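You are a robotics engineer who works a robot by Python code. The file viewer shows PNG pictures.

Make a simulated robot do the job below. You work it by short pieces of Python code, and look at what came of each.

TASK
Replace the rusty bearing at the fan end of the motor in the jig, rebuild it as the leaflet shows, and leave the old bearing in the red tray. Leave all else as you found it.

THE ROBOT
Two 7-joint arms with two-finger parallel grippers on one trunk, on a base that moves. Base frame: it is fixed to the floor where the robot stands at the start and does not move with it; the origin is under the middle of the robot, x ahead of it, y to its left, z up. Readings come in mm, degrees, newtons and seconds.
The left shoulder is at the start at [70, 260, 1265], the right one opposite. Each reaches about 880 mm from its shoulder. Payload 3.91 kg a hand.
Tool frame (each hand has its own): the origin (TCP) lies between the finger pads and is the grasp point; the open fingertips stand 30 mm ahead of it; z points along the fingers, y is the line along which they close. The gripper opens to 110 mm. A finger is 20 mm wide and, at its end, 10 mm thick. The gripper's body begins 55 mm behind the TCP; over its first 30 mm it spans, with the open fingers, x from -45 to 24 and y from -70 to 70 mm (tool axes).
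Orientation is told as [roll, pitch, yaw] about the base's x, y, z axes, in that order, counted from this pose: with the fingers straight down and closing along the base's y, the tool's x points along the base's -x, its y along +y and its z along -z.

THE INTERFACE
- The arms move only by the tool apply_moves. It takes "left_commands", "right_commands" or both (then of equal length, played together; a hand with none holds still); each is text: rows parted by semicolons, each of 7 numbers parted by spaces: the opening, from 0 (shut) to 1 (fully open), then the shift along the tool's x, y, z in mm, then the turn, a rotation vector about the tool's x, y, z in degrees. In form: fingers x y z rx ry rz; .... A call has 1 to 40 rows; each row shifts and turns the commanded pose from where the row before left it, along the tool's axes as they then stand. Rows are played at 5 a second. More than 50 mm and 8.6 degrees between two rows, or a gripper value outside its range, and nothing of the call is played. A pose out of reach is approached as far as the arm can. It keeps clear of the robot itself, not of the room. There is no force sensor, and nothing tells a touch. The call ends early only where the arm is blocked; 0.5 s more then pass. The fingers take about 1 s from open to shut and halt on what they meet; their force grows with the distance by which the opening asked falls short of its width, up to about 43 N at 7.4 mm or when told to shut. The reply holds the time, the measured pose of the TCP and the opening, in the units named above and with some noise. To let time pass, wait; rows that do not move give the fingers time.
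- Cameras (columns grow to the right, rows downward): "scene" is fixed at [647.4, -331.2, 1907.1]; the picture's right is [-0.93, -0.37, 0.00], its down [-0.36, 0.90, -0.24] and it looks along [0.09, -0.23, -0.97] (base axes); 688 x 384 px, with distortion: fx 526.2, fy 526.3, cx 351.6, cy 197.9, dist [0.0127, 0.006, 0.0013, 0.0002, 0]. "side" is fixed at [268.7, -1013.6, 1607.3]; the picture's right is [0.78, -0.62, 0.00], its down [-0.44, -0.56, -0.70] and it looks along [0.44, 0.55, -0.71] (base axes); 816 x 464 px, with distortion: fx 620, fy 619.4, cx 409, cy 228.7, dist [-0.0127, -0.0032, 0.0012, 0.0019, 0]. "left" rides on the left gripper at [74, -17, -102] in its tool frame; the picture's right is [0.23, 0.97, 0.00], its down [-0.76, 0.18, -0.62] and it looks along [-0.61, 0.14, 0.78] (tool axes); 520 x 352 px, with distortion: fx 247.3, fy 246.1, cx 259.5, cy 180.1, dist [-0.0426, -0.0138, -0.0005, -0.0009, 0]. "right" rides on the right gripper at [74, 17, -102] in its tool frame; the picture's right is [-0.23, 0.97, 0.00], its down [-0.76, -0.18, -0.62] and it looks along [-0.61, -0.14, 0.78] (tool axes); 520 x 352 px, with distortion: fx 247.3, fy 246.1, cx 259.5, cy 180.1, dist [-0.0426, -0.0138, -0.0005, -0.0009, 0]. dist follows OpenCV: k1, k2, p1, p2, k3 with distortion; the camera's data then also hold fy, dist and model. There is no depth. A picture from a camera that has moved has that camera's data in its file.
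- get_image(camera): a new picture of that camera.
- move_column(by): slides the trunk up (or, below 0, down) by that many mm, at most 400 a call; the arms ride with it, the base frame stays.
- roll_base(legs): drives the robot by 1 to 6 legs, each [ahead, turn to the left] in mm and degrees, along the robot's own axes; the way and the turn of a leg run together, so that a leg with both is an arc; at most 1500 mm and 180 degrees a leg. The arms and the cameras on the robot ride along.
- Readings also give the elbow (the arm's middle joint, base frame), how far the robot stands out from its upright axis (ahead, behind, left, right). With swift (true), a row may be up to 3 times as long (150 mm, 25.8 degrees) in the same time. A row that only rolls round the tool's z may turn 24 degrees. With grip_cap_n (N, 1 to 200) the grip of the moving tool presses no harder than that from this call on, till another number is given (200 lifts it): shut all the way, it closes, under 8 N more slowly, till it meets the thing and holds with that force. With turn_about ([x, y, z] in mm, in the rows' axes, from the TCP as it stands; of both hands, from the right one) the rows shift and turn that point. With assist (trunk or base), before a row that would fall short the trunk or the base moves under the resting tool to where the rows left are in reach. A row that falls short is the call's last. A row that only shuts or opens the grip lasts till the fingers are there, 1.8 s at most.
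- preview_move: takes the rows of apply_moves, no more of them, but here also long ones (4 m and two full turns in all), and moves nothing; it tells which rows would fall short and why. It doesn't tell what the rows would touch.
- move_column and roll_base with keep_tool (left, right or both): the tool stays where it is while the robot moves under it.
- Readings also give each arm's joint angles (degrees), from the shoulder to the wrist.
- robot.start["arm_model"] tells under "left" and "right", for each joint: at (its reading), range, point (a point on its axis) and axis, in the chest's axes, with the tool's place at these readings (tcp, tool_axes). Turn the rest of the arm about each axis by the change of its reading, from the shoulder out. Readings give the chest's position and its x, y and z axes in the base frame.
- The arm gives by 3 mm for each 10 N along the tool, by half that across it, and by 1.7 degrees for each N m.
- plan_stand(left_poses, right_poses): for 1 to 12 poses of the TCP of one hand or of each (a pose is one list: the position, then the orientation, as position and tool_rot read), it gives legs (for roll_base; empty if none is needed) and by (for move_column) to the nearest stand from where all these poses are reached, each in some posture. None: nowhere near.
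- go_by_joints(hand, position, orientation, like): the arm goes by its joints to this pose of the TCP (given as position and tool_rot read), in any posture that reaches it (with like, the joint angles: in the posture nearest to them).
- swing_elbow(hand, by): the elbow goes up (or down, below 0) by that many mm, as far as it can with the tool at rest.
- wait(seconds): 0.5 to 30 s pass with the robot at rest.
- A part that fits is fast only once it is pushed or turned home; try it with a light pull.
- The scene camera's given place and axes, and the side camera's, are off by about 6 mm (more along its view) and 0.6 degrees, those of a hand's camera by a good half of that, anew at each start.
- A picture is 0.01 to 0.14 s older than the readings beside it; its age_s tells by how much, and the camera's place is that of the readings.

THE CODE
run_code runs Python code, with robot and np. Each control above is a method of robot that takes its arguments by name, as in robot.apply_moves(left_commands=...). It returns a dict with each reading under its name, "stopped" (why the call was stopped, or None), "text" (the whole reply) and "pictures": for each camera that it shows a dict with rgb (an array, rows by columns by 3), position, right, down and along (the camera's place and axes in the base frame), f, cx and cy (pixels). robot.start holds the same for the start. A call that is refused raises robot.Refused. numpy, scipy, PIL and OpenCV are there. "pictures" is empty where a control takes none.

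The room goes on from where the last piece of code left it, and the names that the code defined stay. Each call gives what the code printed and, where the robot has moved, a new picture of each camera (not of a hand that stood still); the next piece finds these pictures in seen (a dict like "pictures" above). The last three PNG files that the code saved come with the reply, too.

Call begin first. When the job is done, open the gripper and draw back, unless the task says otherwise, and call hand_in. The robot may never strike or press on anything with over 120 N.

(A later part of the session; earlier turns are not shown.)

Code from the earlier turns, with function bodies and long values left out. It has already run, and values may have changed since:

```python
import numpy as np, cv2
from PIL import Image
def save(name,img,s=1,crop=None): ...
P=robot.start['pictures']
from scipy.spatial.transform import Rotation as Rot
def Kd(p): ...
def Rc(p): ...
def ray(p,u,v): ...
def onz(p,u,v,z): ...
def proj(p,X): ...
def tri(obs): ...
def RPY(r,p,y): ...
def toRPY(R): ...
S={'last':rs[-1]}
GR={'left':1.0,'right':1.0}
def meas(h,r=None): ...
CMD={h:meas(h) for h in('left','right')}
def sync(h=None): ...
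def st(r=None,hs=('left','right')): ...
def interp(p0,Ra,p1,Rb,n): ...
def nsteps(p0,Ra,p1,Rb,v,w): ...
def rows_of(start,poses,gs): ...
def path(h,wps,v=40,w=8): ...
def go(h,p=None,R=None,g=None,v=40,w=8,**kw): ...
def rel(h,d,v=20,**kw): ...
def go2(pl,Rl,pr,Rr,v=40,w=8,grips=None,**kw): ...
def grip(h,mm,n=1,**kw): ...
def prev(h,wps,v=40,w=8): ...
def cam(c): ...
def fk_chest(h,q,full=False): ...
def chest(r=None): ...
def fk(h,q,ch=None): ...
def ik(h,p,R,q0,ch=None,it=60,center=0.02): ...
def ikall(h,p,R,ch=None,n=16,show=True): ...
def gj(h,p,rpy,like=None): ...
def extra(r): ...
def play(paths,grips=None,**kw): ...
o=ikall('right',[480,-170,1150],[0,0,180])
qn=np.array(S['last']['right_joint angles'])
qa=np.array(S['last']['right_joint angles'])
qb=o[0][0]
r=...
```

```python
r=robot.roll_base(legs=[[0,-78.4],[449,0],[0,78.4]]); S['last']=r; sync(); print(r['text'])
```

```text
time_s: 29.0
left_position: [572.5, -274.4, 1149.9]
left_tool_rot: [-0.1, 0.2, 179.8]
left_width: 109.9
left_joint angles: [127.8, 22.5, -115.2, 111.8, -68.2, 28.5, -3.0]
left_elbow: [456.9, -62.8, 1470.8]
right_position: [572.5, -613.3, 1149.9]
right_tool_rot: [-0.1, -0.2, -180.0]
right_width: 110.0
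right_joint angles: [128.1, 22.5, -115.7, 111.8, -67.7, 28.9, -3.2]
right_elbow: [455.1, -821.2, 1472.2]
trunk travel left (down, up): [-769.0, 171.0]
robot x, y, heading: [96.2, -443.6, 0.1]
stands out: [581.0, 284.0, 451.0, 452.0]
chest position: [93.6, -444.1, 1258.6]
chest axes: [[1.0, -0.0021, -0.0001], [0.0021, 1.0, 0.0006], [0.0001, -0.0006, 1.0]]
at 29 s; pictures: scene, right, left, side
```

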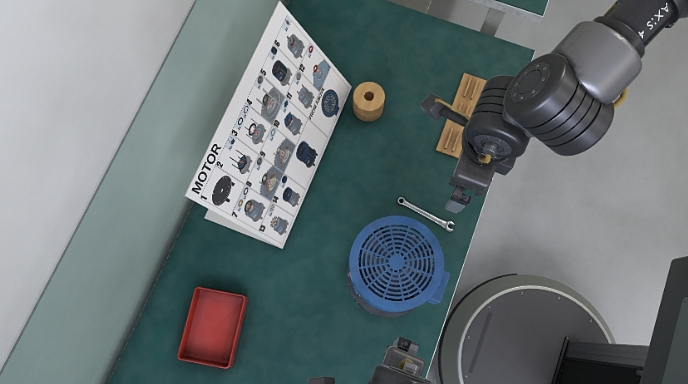

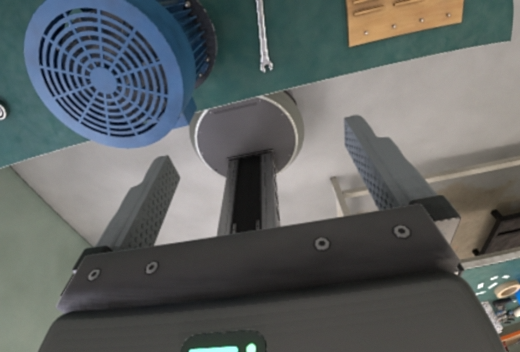

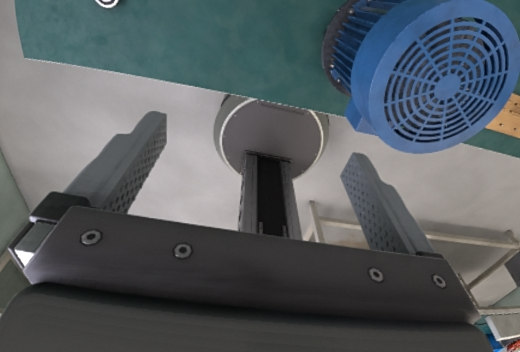

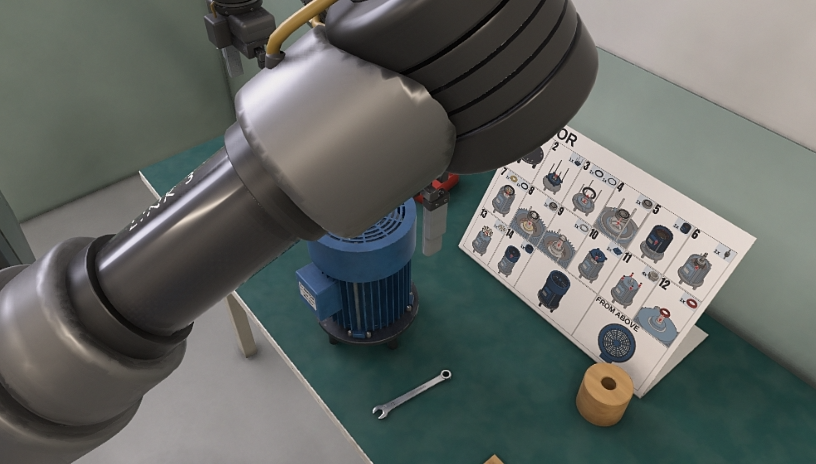

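```python
CAMT={'left':np.array([74,-17,-102.]),'right':np.array([74,17,-102.])}
CAMR={}
for h in('left','right'):
    p,R=meas(h,robot.start); c=P[h]; CAMR[h]=R.T@Rc(c); print(h,R.T@(c['position']-p),CAMR[h].round(3).T)
def unit(v): v=np.array(v,float); return v/np.linalg.norm(v)
def viewpose(h,target,d,dist,hint,px=(260,105)):
    # tool pose: pixel px looks at target along d; tool x leans toward hint
    a=CAMR[h]@unit([(px[0]-259.5)/247.3,(px[1]-180.1)/246.1,1]); d=unit(d)
    bx=unit(np.array([1.,0,0])-a*a[0]); hh=np.array(hint,float); hh=unit(hh-d*(hh@d))
    R=np.array([d,hh,np.cross(d,hh)]).T@np.array([a,bx,np.cross(a,bx)])
    c=np.array(target,float)-d*dist
    return c-R@CAMT[h],R
TZ=738.
OBS={'motor':('cyl',615,-466,88,998),'tbox':('cyl',520,-460,45,915),'block':('cyl',798,-821,35,805),'tray':('cyl',915,-265,85,772)}
def sdist(X):
    out={}
    for k,(t,x,y,r,zt) in OBS.items():
        dr=np.hypot(X[:,0]-x,X[:,1]-y)-r; dz=X[:,2]-zt
        out[k]=np.where((dr>0)&(dz>0),np.hypot(dr,dz),np.maximum(dr,dz))
    out['table']=np.where(X[:,0]>450,X[:,2]-TZ,np.hypot(450-X[:,0],np.maximum(X[:,2]-TZ,0)))
    u=unit([150,0,261]);n=np.array([-u[2],0,u[0]]);D=X-np.array([852,0,742]);s=D@u
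    out['leaf']=np.sqrt(np.maximum(D@n,0)**2+np.maximum(s-301,0)**2+np.maximum(np.abs(X[:,1]+644)-209,0)**2)
    return out
def spheres(h,p,R,q=None,w=110):
    L=[(np.array([0,s*(w/2+6),z]),10) for s in(-1,1) for z in(22,0,-25,-45)]
    L+=[(np.array([x,y,z]),20) for x in(-25,5) for y in(-55,-20,20,55) for z in(-75,-110)]
    L+=[(CAMT[h]+np.array([8,0,-10]),32),(np.array([0,0,-150.]),50)]
    X=[p+R@a for a,r in L];rr=[r for a,r in L]
    if q is not None:
        _,_,pts,_=fk(h,q)
        for a,b,r in((pts[1],pts[3],65),(pts[3],pts[4],58),(pts[4],pts[5],55)):
            for t in np.linspace(0,1,6): X.append(a+(b-a)*t);rr.append(r)
    return np.array(X),np.array(rr)
def check(h,wps,v=40,w=10,quiet=False):
    q=np.array(S['last'][h+'_joint angles'],float);mn={};em=0;mm=999
    for p,R in path(h,wps,v,w):
        q,e,m,el=ik(h,p,R,q,it=14);em=max(em,e);mm=min(mm,m)
        X,rr=spheres(h,p,R,q,GR[h]*110)
        for k,dv in sdist(X).items(): mn[k]=min(mn.get(k,1e9),round(float((dv-rr).min())))
    if not quiet: print(h,'end',p.round(0),toRPY(R).round(0),'ikerr',round(em,1),'margin',round(mm),'q',q.round(0),mn)
    return em,mm,mn
def leafpt(y,f): return np.array([852+150*f,y,742+261*f])
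nrm=unit([261,0,-150])
for y in(-770,-650,-520):
  for f in(0.62,0.35):
    for hint in([0,0,1],[0,1,0],[0,-1,0]):
        p,R=viewpose('right',leafpt(y,f),[0.8,0,-0.6],200,hint); print(y,f,hint,end=' '); check('right',[([700,-680,1150],R),(p,R)])
```

```text
left [  73.92116551  -17.6        -102.52917287] [[ 0.226  0.974 -0.   ]
 [-0.763  0.177 -0.621]
 [-0.605  0.141  0.784]]
right [  74.1   16.2 -103.8] [[-0.228  0.974  0.001]
 [-0.762 -0.178 -0.623]
 [-0.607 -0.142  0.782]]
-770 0.62 [0, 0, 1] right end [ 864. -762.  924.] [  5.  74. 180.] ikerr 0.0 margin 3 q [ 60.  36. -93.  72.  20. -40. -99.] {'motor': 100, 'tbox': 216, 'block': 97, 'tray': 373, 'table': 161, 'leaf': 44}
-770 0.62 [0, 1, 0] right end [ 878. -802.  944.] [ 60.  12. -73.] ikerr 0.0 margin 11 q [  81.   39. -120.   60.    6.    4. -155.] {'motor': 110, 'tbox': 211, 'block': 75, 'tray': 441, 'table': 133, 'leaf': 45}
-770 0.62 [0, -1, 0] right end [ 888. -738.  956.] [-50.  12.  73.] ikerr 0.0 margin 8 q [ 80.  20. -96.  55. -47. -45.  33.] {'motor': 111, 'tbox': 219, 'block': 103, 'tray': 376, 'table': 149, 'leaf': 33}
-770 0.35 [0, 0, 1] right end [ 823. -762.  854.] [  5.  74. 180.] ikerr 0.0 margin 3 q [  52.   34.  -94.   69.   31.  -37. -104.] {'motor': 84, 'tbox': 187, 'block': 32, 'tray': 356, 'table': 91, 'leaf': 44}
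-770 0.35 [0, 1, 0] right end [ 838. -802.  873.] [ 60.  12. -73.] ikerr 0.0 margin 8 q [  74.   40. -122.   61.   14.    1. -158.] {'motor': 110, 'tbox': 211, 'block': -3, 'tray': 431, 'table': 63, 'leaf': 45}
-770 0.35 [0, -1, 0] right end [ 847. -738.  886.] [-50.  12.  73.] ikerr 0.0 margin 8 q [ 73.  23. -97.  62. -40. -52.  33.] {'motor': 77, 'tbox': 201, 'block': 41, 'tray': 359, 'table': 79, 'leaf': 33}
-650 0.62 [0, 0, 1] right end [ 864. -642.  924.] [  5.  74. 180.] ikerr 0.0 margin 3 q [  67.   23. -106.   71.   19.  -53.  -90.] {'motor': 28, 'tbox': 141, 'block': 132, 'tray': 265, 'table': 161, 'leaf': 44}
-650 0.62 [0, 1, 0] right end [ 878. -682.  944.] [ 60.  12. -73.] ikerr 0.0 margin 14 q [  82.   31. -119.   67.    2.  -10. -153.] {'motor': 110, 'tbox': 211, 'block': 115, 'tray': 333, 'table': 133, 'leaf': 45}
-650 0.62 [0, -1, 0] right end [ 888. -618.  956.] [-50.  12.  73.] ikerr 0.0 margin 8 q [ 81.   3. -97.  42. -52. -47.  39.] {'motor': 54, 'tbox': 206, 'block': 186, 'tray': 279, 'table': 149, 'leaf': 33}
-650 0.35 [0, 0, 1] right end [ 823. -642.  854.] [  5.  74. 180.] ikerr 0.0 margin 3 q [  62.   21. -114.   68.   31.  -54.  -91.] {'motor': 19, 'tbox': 103, 'block': 89, 'tray': 241, 'table': 91, 'leaf': 44}
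-650 0.35 [0, 1, 0] right end [ 838. -682.  873.] [ 60.  12. -73.] ikerr 0.0 margin 11 q [  75.   32. -122.   69.   11.  -14. -156.] {'motor': 83, 'tbox': 207, 'block': 64, 'tray': 325, 'table': 63, 'leaf': 45}
-650 0.35 [0, -1, 0] right end [ 847. -618.  886.] [-50.  12.  73.] ikerr 0.0 margin 8 q [ 74.   7. -97.  51. -48. -54.  42.] {'motor': -11, 'tbox': 138, 'block': 154, 'tray': 256, 'table': 79, 'leaf': 33}
-520 0.62 [0, 0, 1] right end [ 864. -512.  924.] [  5.  74. 180.] ikerr 0.0 margin 3 q [  73.    5. -115.   60.    2.  -61.  -66.] {'motor': -70, 'tbox': 80, 'block': 233, 'tray': 169, 'table': 161, 'leaf': 44}
-520 0.62 [0, 1, 0] right end [ 878. -552.  944.] [ 60.  12. -73.] ikerr 0.0 margin 14 q [  83.   18. -118.   66.   -3.  -20. -147.] {'motor': 54, 'tbox': 193, 'block': 203, 'tray': 215, 'table': 133, 'leaf': 45}
-520 0.62 [0, -1, 0] right end [ 888. -488.  956.] [-50.  12.  73.] ikerr 0.0 margin 7 q [ 72. -15. -70.  21. -21. -62.  -4.] {'motor': 25, 'tbox': 169, 'block': 263, 'tray': 185, 'table': 149, 'leaf': 33}
-520 0.35 [0, 0, 1] right end [ 823. -512.  854.] [  5.  74. 180.] ikerr 0.2 margin 1 q [  69.    2. -125.   59.    7.  -64.  -60.] {'motor': -104, 'tbox': 24, 'block': 196, 'tray': 126, 'table': 91, 'leaf': 44}
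-520 0.35 [0, 1, 0] right end [ 838. -552.  873.] [ 60.  12. -73.] ikerr 0.0 margin 14 q [  76.   18. -122.   68.    6.  -25. -150.] {'motor': 2, 'tbox': 138, 'block': 177, 'tray': 201, 'table': 63, 'leaf': 45}
-520 0.35 [0, -1, 0] right end [ 847. -488.  886.] [-50.  12.  73.] ikerr 0.0 margin 7 q [ 69. -13. -87.  27. -35. -58.  22.] {'motor': -31, 'tbox': 125, 'block': 242, 'tray': 161, 'table': 79, 'leaf': 33}
at 29 s; pictures: none, as the robot has not moved
```

```python
def rectify(c,o,ex,ey,w,hgt,s):
    uu,vv=np.meshgrid(np.arange(int(w*s))/s,np.arange(int(hgt*s))/s)
    X=np.array(o,float)+uu[...,None]*np.array(ex,float)+vv[...,None]*np.array(ey,float)
    cc=(X-np.array(c['position']))@Rc(c); x=cc[...,0]/cc[...,2];y=cc[...,1]/cc[...,2]
    k1,k2,p1,p2,k3=c['dist'];r2=x*x+y*y;f=1+k1*r2+k2*r2*r2
    u=c['f']*(x*f+2*p1*x*y+p2*(r2+2*x*x))+c['cx'];v=c['fy']*(y*f+p1*(r2+2*y*y)+2*p2*x*y)+c['cy']
    bad=(cc[...,2]<=0)|(r2>3);u[bad]=-9
    return cv2.remap(c['rgb'],u.astype('f4'),v.astype('f4'),cv2.INTER_CUBIC)
LV=[]
ul=unit([150,0,261])
for i,y in enumerate((-780,-690,-600,-510)):
    p,R=viewpose('right',leafpt(y,0.56),[0.8,0,-0.6],200,[0,1,0])
    if i==0: go('right',[700,-700,1130],R)
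    em,mm,mn=check('right',[(p,R)])
    if min(mn.values())<20: print('skip');continue
    go('right',p,R); c=cam('right'); LV.append((y,c))
    Image.fromarray(rectify(c,leafpt(y+95,0.92),[0,-1,0],-ul,190,275,4)).save('L%d.png'%i)
st()
```

```text
right end [ 869. -812.  928.] [ 60.  12. -73.] ikerr 0.0 margin 10 q [  80.   40. -121.   59.    8.    5. -156.] {'motor': 163, 'tbox': 281, 'block': 56, 'tray': 448, 'table': 118, 'leaf': 45}
right end [ 869. -722.  928.] [ 60.  12. -73.] ikerr 0.0 margin 17 q [  79.   34. -121.   64.    7.   -6. -154.] {'motor': 148, 'tbox': 274, 'block': 63, 'tray': 368, 'table': 118, 'leaf': 45}
right end [ 869. -632.  928.] [ 60.  12. -73.] ikerr 0.0 margin 18 q [  80.   26. -121.   67.    4.  -15. -151.] {'motor': 80, 'tbox': 224, 'block': 97, 'tray': 283, 'table': 118, 'leaf': 45}
right end [ 869. -542.  928.] [ 60.  12. -73.] ikerr 0.0 margin 21 q [  80.   16. -120.   64.    0.  -22. -147.] {'motor': 37, 'tbox': 174, 'block': 153, 'tray': 201, 'table': 118, 'leaf': 45}
left [572.7, -274.5, 1149.8] [0.0, 0.1, 179.8] w 109.9 err [ 0.2 -0.1 -0.1] [-0.1  0.1 -0. ] q [126.4, 22.6, -115.6, 112.5, -67.6, 26.7, -2.5]
right [868.5, -541.1, 927.8] [60.1, 12.4, -73.1] w 110.0 err [-1.   1.  -0.4] [-0.  -0.  -0.2] q [77.7, 17.5, -114.6, 64.6, -1.6, -21.9, -151.8]
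at 39 s; pictures: scene, right, side, L1.png, L2.png, L3.png
```

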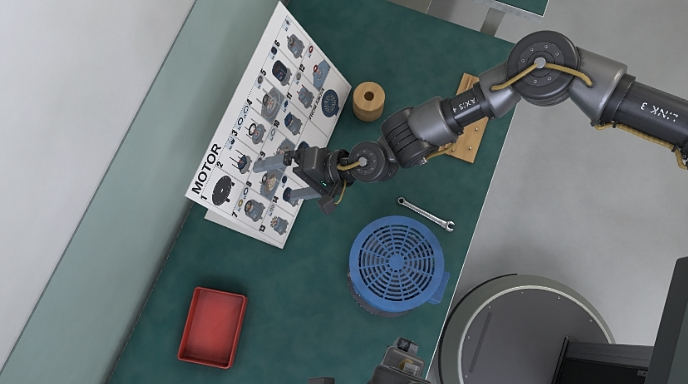

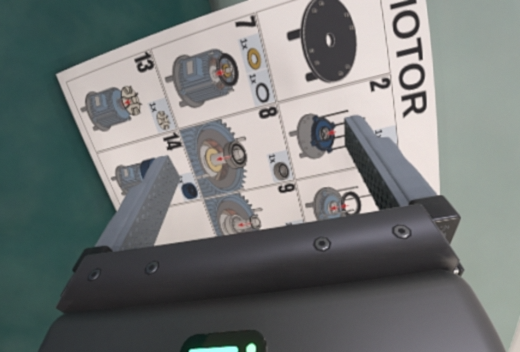

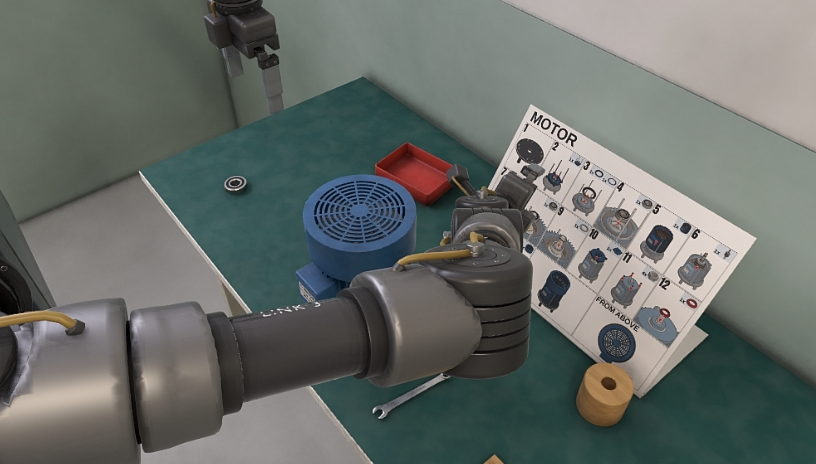

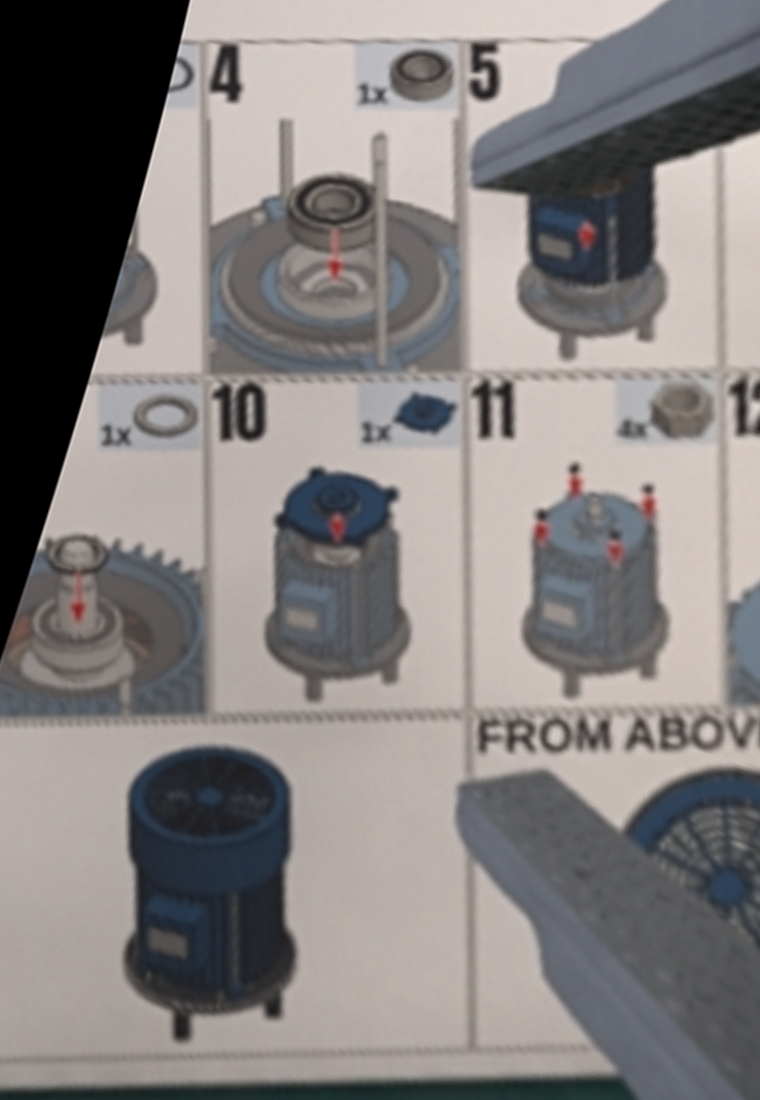

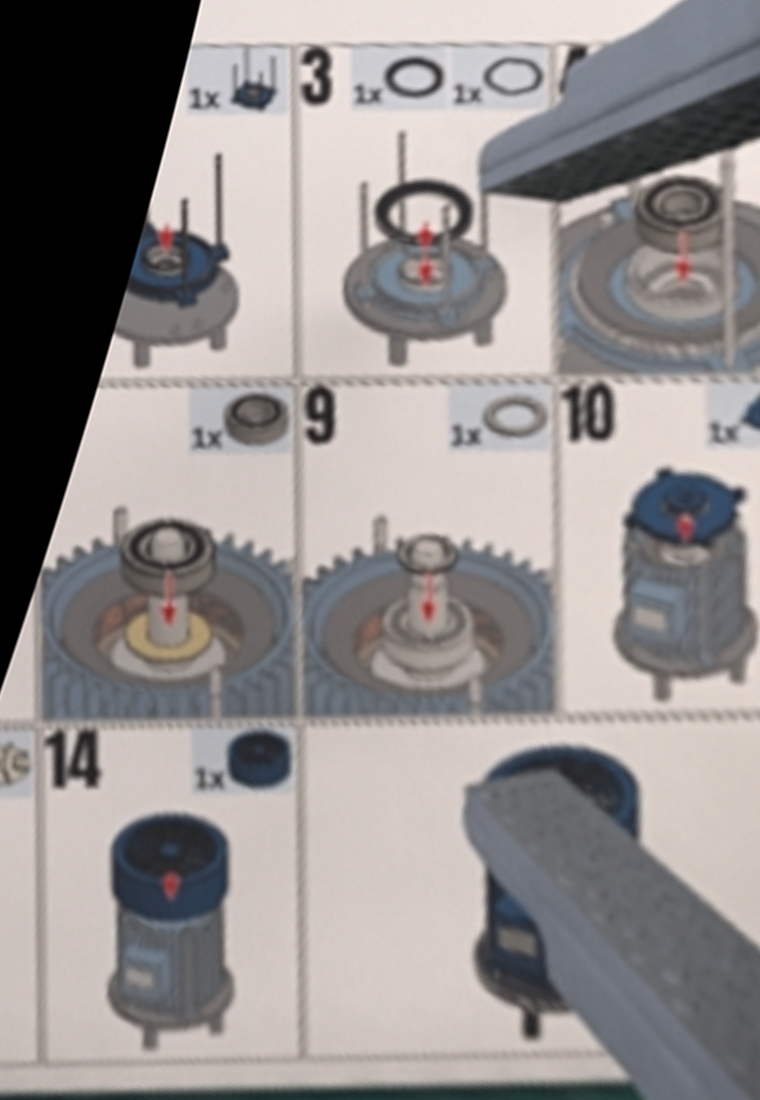

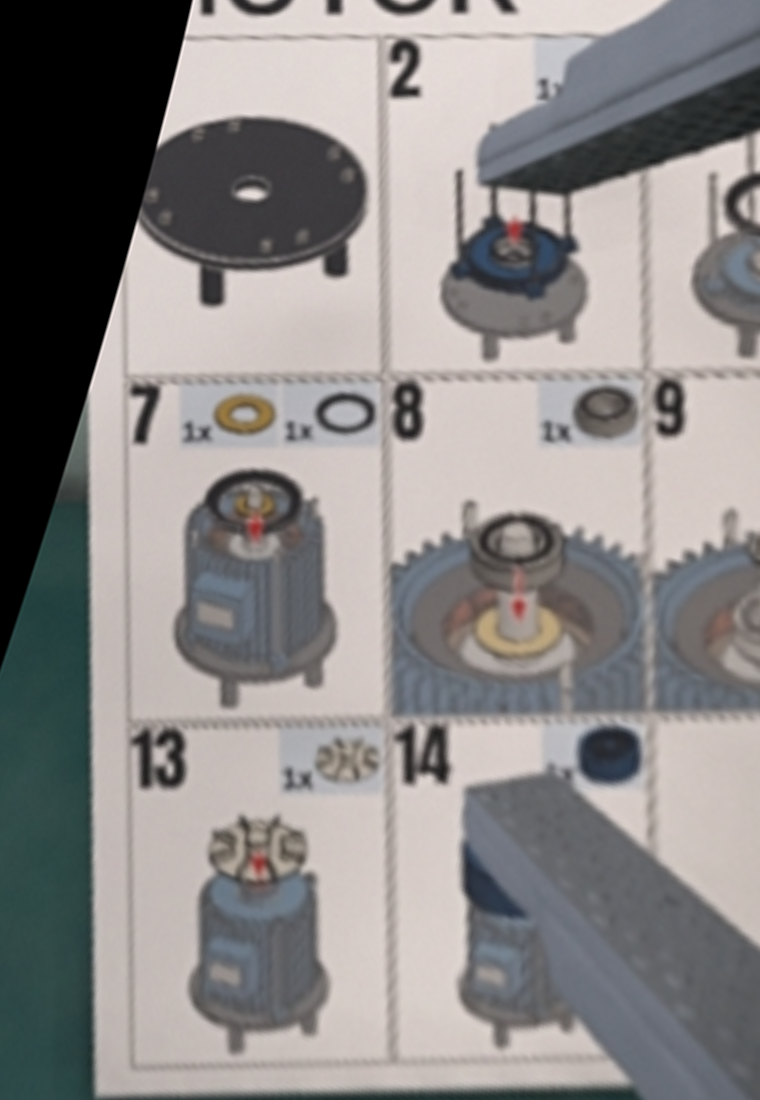

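View /workdir/runs/start0/L0.png

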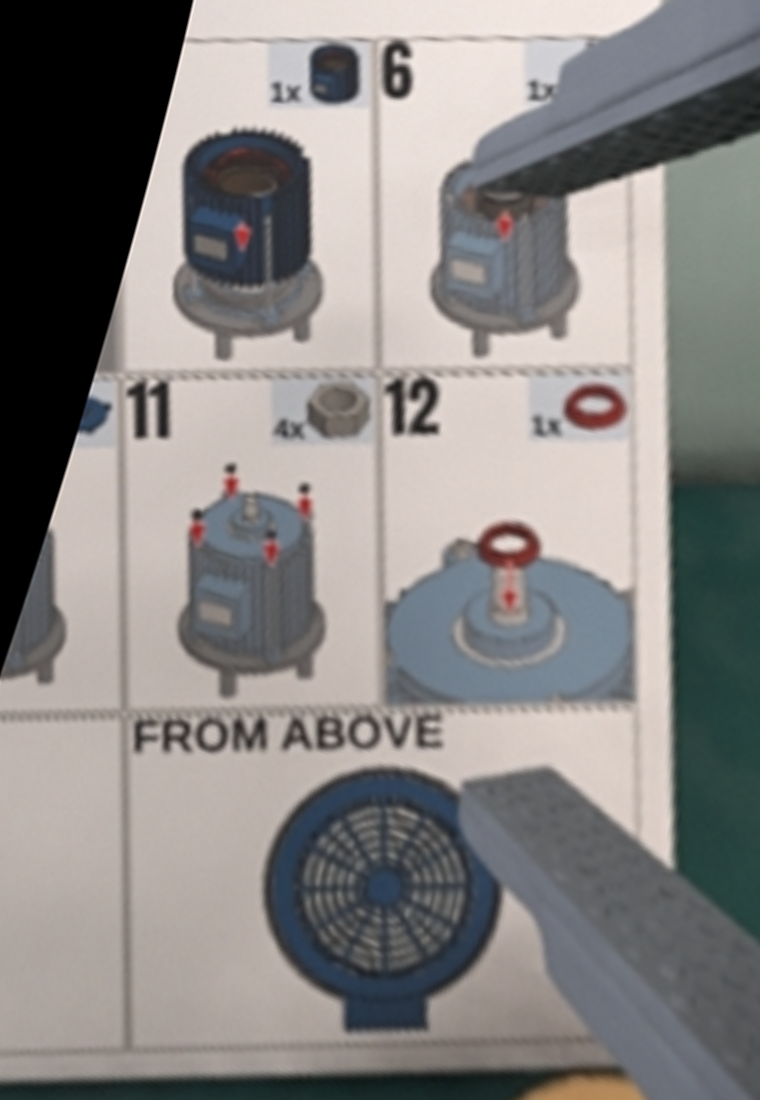

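```python
go('right',[760,-640,1130],None)
def shot(h):
    r=robot.wait(seconds=0.5); S['last']=r; c=cam(h); c['tcp']=meas(h,r); c['hand']=h; c['q']=r[h+'_joint angles']; return c
for k in range(2):
    c=shot('right'); p,R=c['tcp']; print((R.T@(c['position']-p)).round(2),Rot.from_matrix((R.T@Rc(c))@CAMR['right'].T).as_rotvec(degrees=True).round(2),c['age_s'])
c=shot('left'); p,R=c['tcp']; print((R.T@(c['position']-p)).round(2),Rot.from_matrix((R.T@Rc(c))@CAMR['left'].T).as_rotvec(degrees=True).round(2))
go('right',[615,-640,1130],[0,0,-90]); c=shot('right'); p,R=c['tcp']; print((R.T@(c['position']-p)).round(2),Rot.from_matrix((R.T@Rc(c))@CAMR['right'].T).as_rotvec(degrees=True).round(2))
st()
```

```text
[  74.3    17.19 -102.68] [-0.03  0.04 -0.03] 0.048
[  74.18   17.11 -102.67] [-0.03  0.05 -0.03] 0.027
[  75.29  -17.09 -101.47] [ 0.04 -0.08 -0.14]
[  72.62   16.68 -101.5 ] [-0.17 -0.09 -0.01]
left [573.8, -273.4, 1149.9] [0.0, 0.1, 179.7] w 109.9 err [1.3 1.  0. ] [-0.1  0.1 -0.1] q [127.2, 22.6, -115.4, 112.1, -67.9, 27.7, -2.8]
right [616.6, -639.1, 1130.0] [-0.1, 0.1, -89.8] w 110.0 err [1.6 0.9 0. ] [0.1 0.1 0.2] q [122.2, 23.9, -116.5, 102.7, -71.3, 25.8, -104.1]
at 45 s; pictures: scene, right, side
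```

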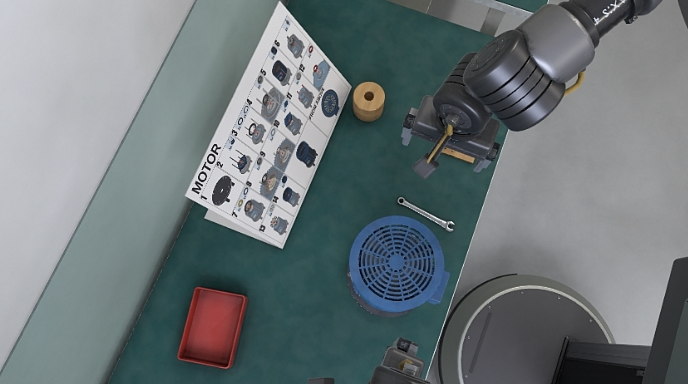

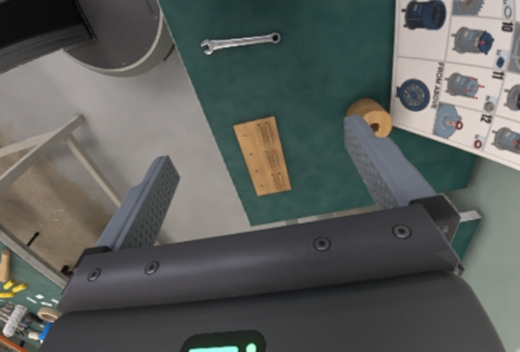

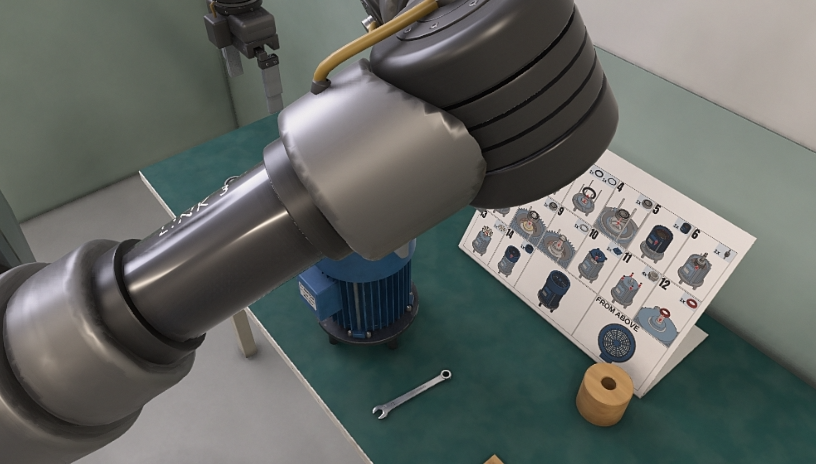

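```python
def shot(h,wait=False):
    if wait: S['last']=robot.wait(seconds=0.5)
    r=S['last']; c=cam(h); c['tcp']=meas(h,r); c['cmd']=CMD[h]; c['hand']=h; c['q']=r[h+'_joint angles']; c['w']=r[h+'_width']; return c
def lookpose(h,target,rpy,dist,px=(260,100)):
    R=RPY(*rpy) if len(np.shape(rpy))==1 else rpy
    a=CAMR[h]@unit([(px[0]-259.5)/247.3,(px[1]-180.1)/246.1,1])
    return np.array(target,float)-R@a*dist-R@CAMT[h],R
def RT(yaw,tx=0,ty=0): return RPY(0,0,yaw)@Rot.from_rotvec([tx,ty,0],degrees=True).as_matrix()
CAL=[]
go('left',[520,-100,1150],None)
C0=np.array([615,-466,995.])
views=[(-90,0,0,230,(260,100)),(-60,0,20,240,(200,90)),(-120,15,-15,220,(300,90)),(-150,-15,0,260,(260,80)),(180,0,20,220,(260,100)),(180,0,0,300,(130,70)),(150,10,-15,230,(260,110)),(120,-15,10,240,(330,80)),(90,0,0,200,(260,100)),(60,0,20,260,(260,100)),(90,15,-15,300,(400,80)),(150,0,0,195,(260,120))]
for v in views:
    p,R=lookpose('right',C0,RT(*v[:3]),v[3],v[4])
    em,mm,mn=check('right',[(p,R)],quiet=True)
    if em>2 or min(mn.values())<15: print('skip',v,em,mn);continue
    go('right',p,R); CAL.append(shot('right',True))
    c=CAL[-1];print(v,(c['tcp'][0]-p).round(1),(c['position']-(p+R@CAMT['right'])).round(1))
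def sheet(name,ims,cols=4,s=1):
    ims=list(ims)
    while len(ims)%cols: ims.append(np.zeros_like(ims[0]))
    save(name,np.vstack([np.hstack(ims[i:i+cols]) for i in range(0,len(ims),cols)]),s)
sheet('a.png',[c['rgb'] for c in CAL],3)
```

```text
(-90, 0, 0, 230, (260, 100)) [-0.3 -0.9 -0.1] [-0.7 -2.   0.6]
(-60, 0, 20, 240, (200, 90)) [ 0.1 -0.7  0.2] [-1.  -0.5  1.3]
(-120, 15, -15, 220, (300, 90)) [-0.9  0.1 -1. ] [-0.9 -0.7 -0.3]
(-150, -15, 0, 260, (260, 80)) [-0.4 -0.2  0.2] [ 1.  -2.1  0.9]
(180, 0, 20, 220, (260, 100)) [ 0.5 -0.1 -0.2] [ 1.3 -1.5 -0.1]
(180, 0, 0, 300, (130, 70)) [-0.8 -1.3 -0.5] [-2.1 -0.6  0.2]
(150, 10, -15, 230, (260, 110)) [-1.6 -0.8  0.4] [-0.8 -2.5  0.2]
skip (120, -15, 10, 240, (330, 80)) 183.99840168633062 {'motor': 62, 'tbox': 160, 'block': 399, 'tray': 305, 'table': 310, 'leaf': 254}
(90, 0, 0, 200, (260, 100)) [-0.5  0.7 -0.1] [-0.3 -1.1  2. ]
skip (60, 0, 20, 260, (260, 100)) 75.90036150101227 {'motor': 63, 'tbox': 148, 'block': 423, 'tray': 363, 'table': 323, 'leaf': 303}
(90, 15, -15, 300, (400, 80)) [ 0.4 -0.7  1.2] [ 1.5 -0.  -0.1]
(150, 0, 0, 195, (260, 120)) [-0.5  1.3  1.1] [-0.1  0.3  0.8]
at 69 s; pictures: scene, right, left, side, a.png
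```

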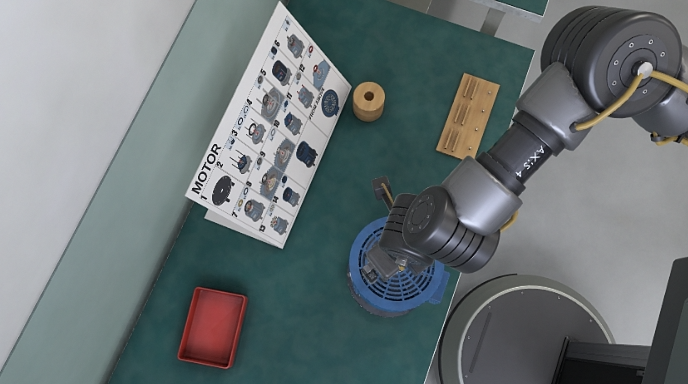

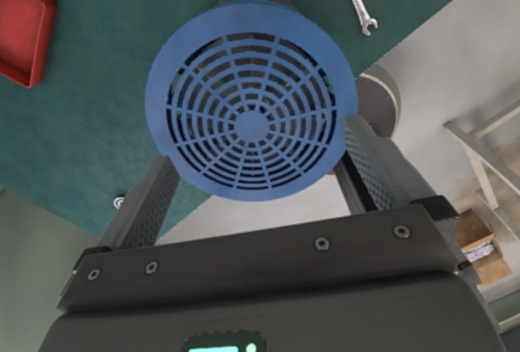

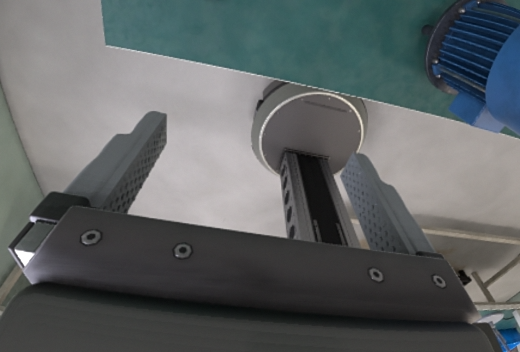

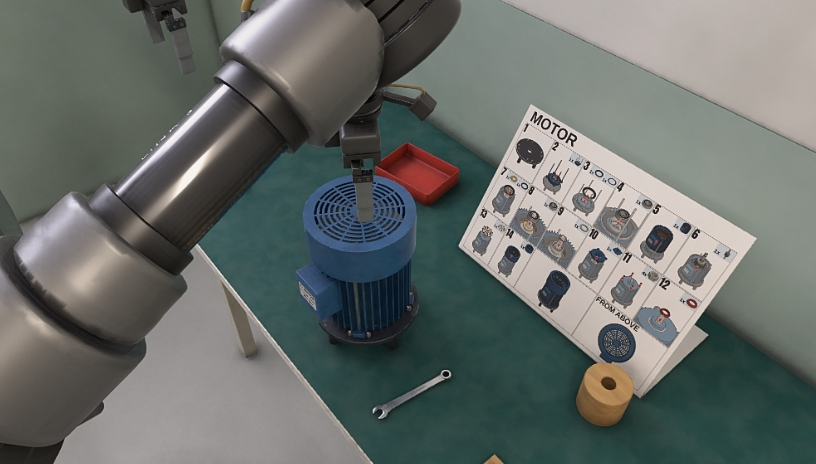

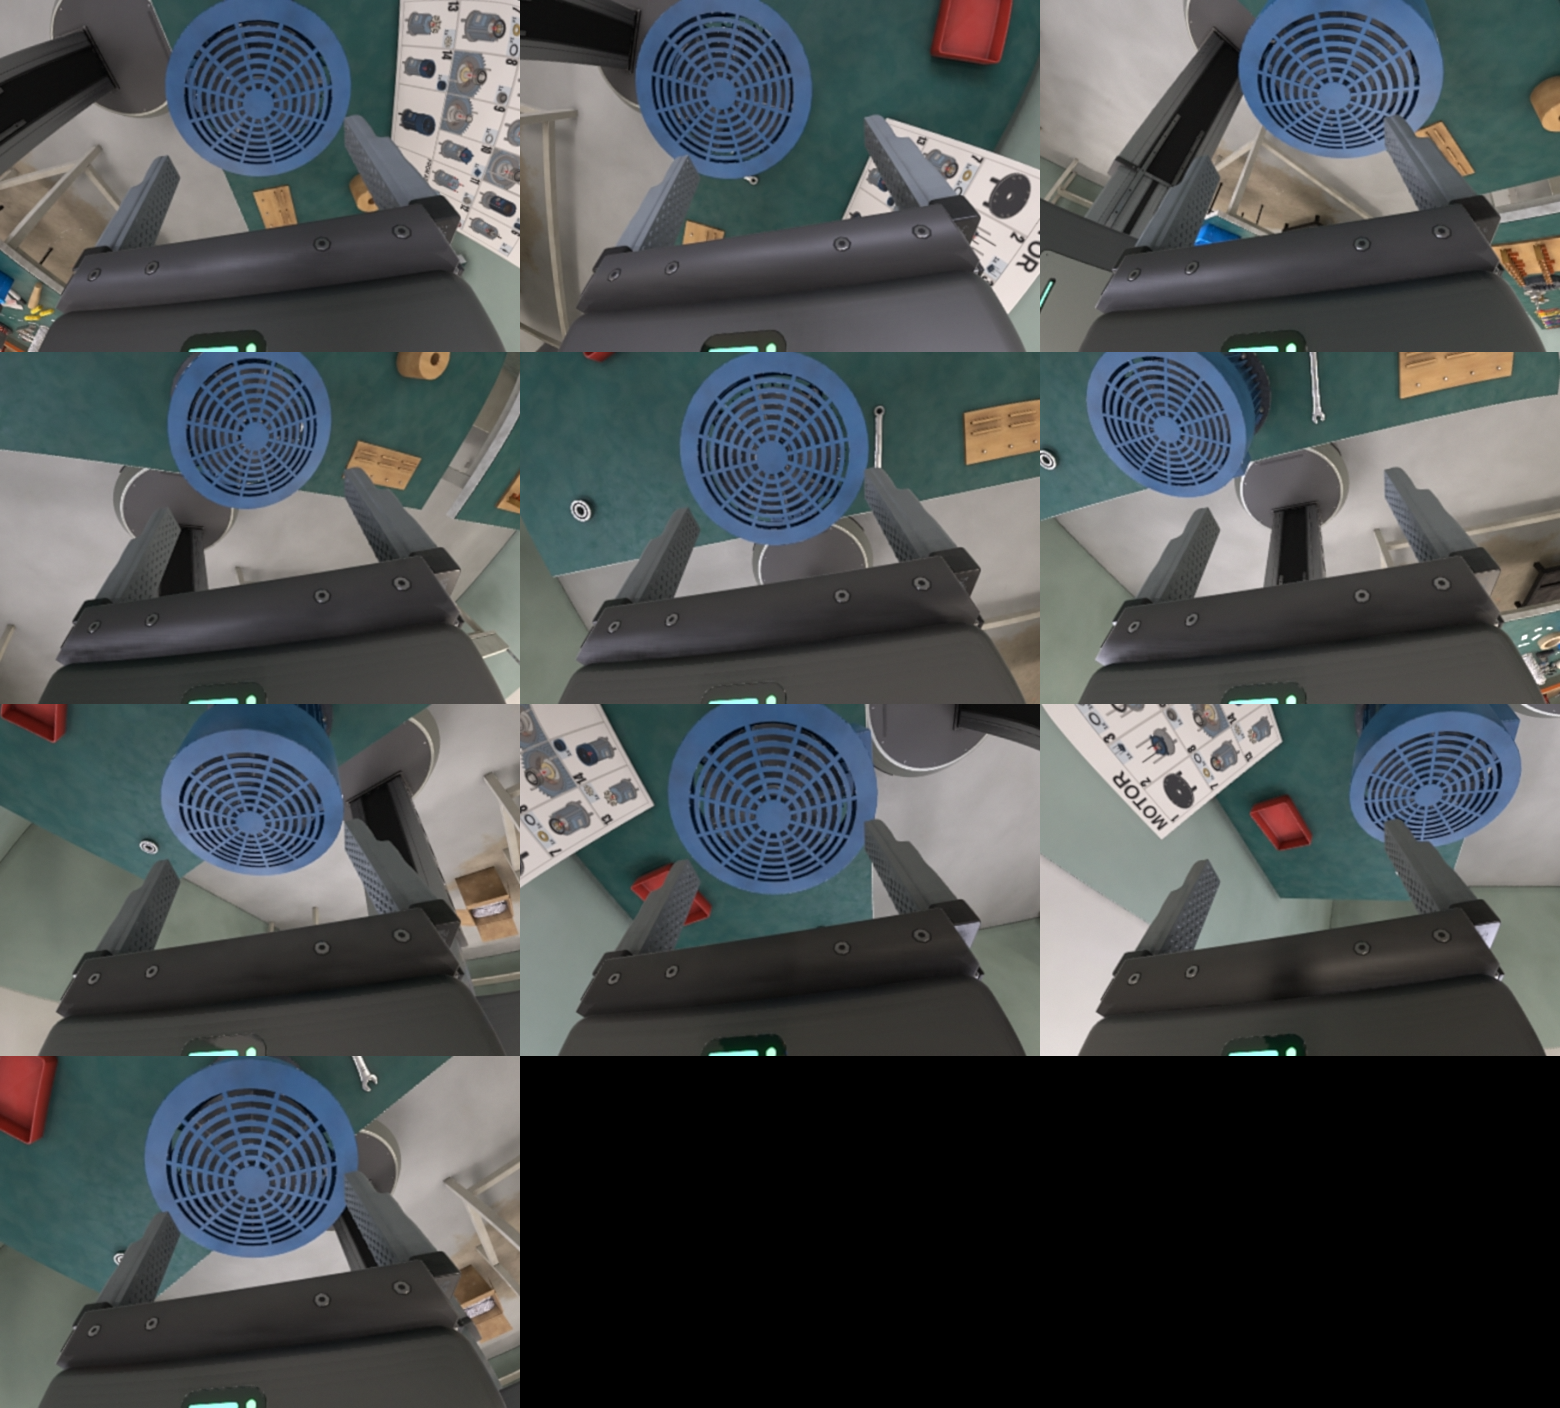

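```python
go('right',[600,-760,1130],[0,0,180])
for v in views:
    v=(-v[0],-v[1],v[2],v[3],(520-v[4][0],v[4][1]))
    p,R=lookpose('left',C0,RT(*v[:3]),v[3],v[4])
    em,mm,mn=check('left',[(p,R)],quiet=True)
    if em>2 or min(mn.values())<15: print('skip',v,em,mn);continue
    go('left',p,R); CAL.append(shot('left',True))
    c=CAL[-1];print(v,(c['tcp'][0]-p).round(1),(c['position']-(p+R@CAMT['left'])).round(1))
go('left',[600,-200,1130],[0,0,180])
def top(c,ctr,z,half=90,s=2): return rectify(c,[ctr[0]+half,ctr[1]+half,z],[0,-1,0],[-1,0,0],2*half,2*half,s)
sheet('a.png',[top(c,C0,995) for c in CAL],5)
```

```text
(90, 0, 0, 230, (260, 100)) [-0.1 -0.5  0.4] [ 1.6 -1.3 -0.4]
(60, 0, 20, 240, (320, 90)) [1.7 1.4 0.5] [ 1.  -0.3  0.7]
skip (120, -15, -15, 220, (220, 90)) 44.342812931911524 {'motor': 56, 'tbox': 170, 'block': 405, 'tray': 350, 'table': 316, 'leaf': 262}
(150, 15, 0, 260, (260, 80)) [ 0.9 -0.1 -0.4] [ 0.   1.  -1.1]
(-180, 0, 20, 220, (260, 100)) [ 1.6  1.6 -0.1] [ 1.3  2.1 -1.7]
(-180, 0, 0, 300, (390, 70)) [1.  1.3 0.6] [ 0.8  1.6 -0.6]
(-150, -10, -15, 230, (260, 110)) [-0.1  1.3  0.3] [-0.8  0.4 -1.6]
skip (-120, 15, 10, 240, (190, 80)) 242.04576983487294 {'motor': 62, 'tbox': 157, 'block': 343, 'tray': 370, 'table': 310, 'leaf': 250}
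(-90, 0, 0, 200, (260, 100)) [0.5 0.8 1. ] [ 0.  1. -1.]
skip (-60, 0, 20, 260, (260, 100)) 132.13827137202503 {'motor': 63, 'tbox': 148, 'block': 419, 'tray': 365, 'table': 323, 'leaf': 304}
(-90, -15, -15, 300, (120, 80)) [0.1 2.3 0.8] [-0.5  2.1 -1.3]
(-150, 0, 0, 195, (260, 120)) [0.9 0.4 1. ] [-0.5 -0.5 -1.6]
at 99 s; pictures: scene, right, left, side, a.png
```

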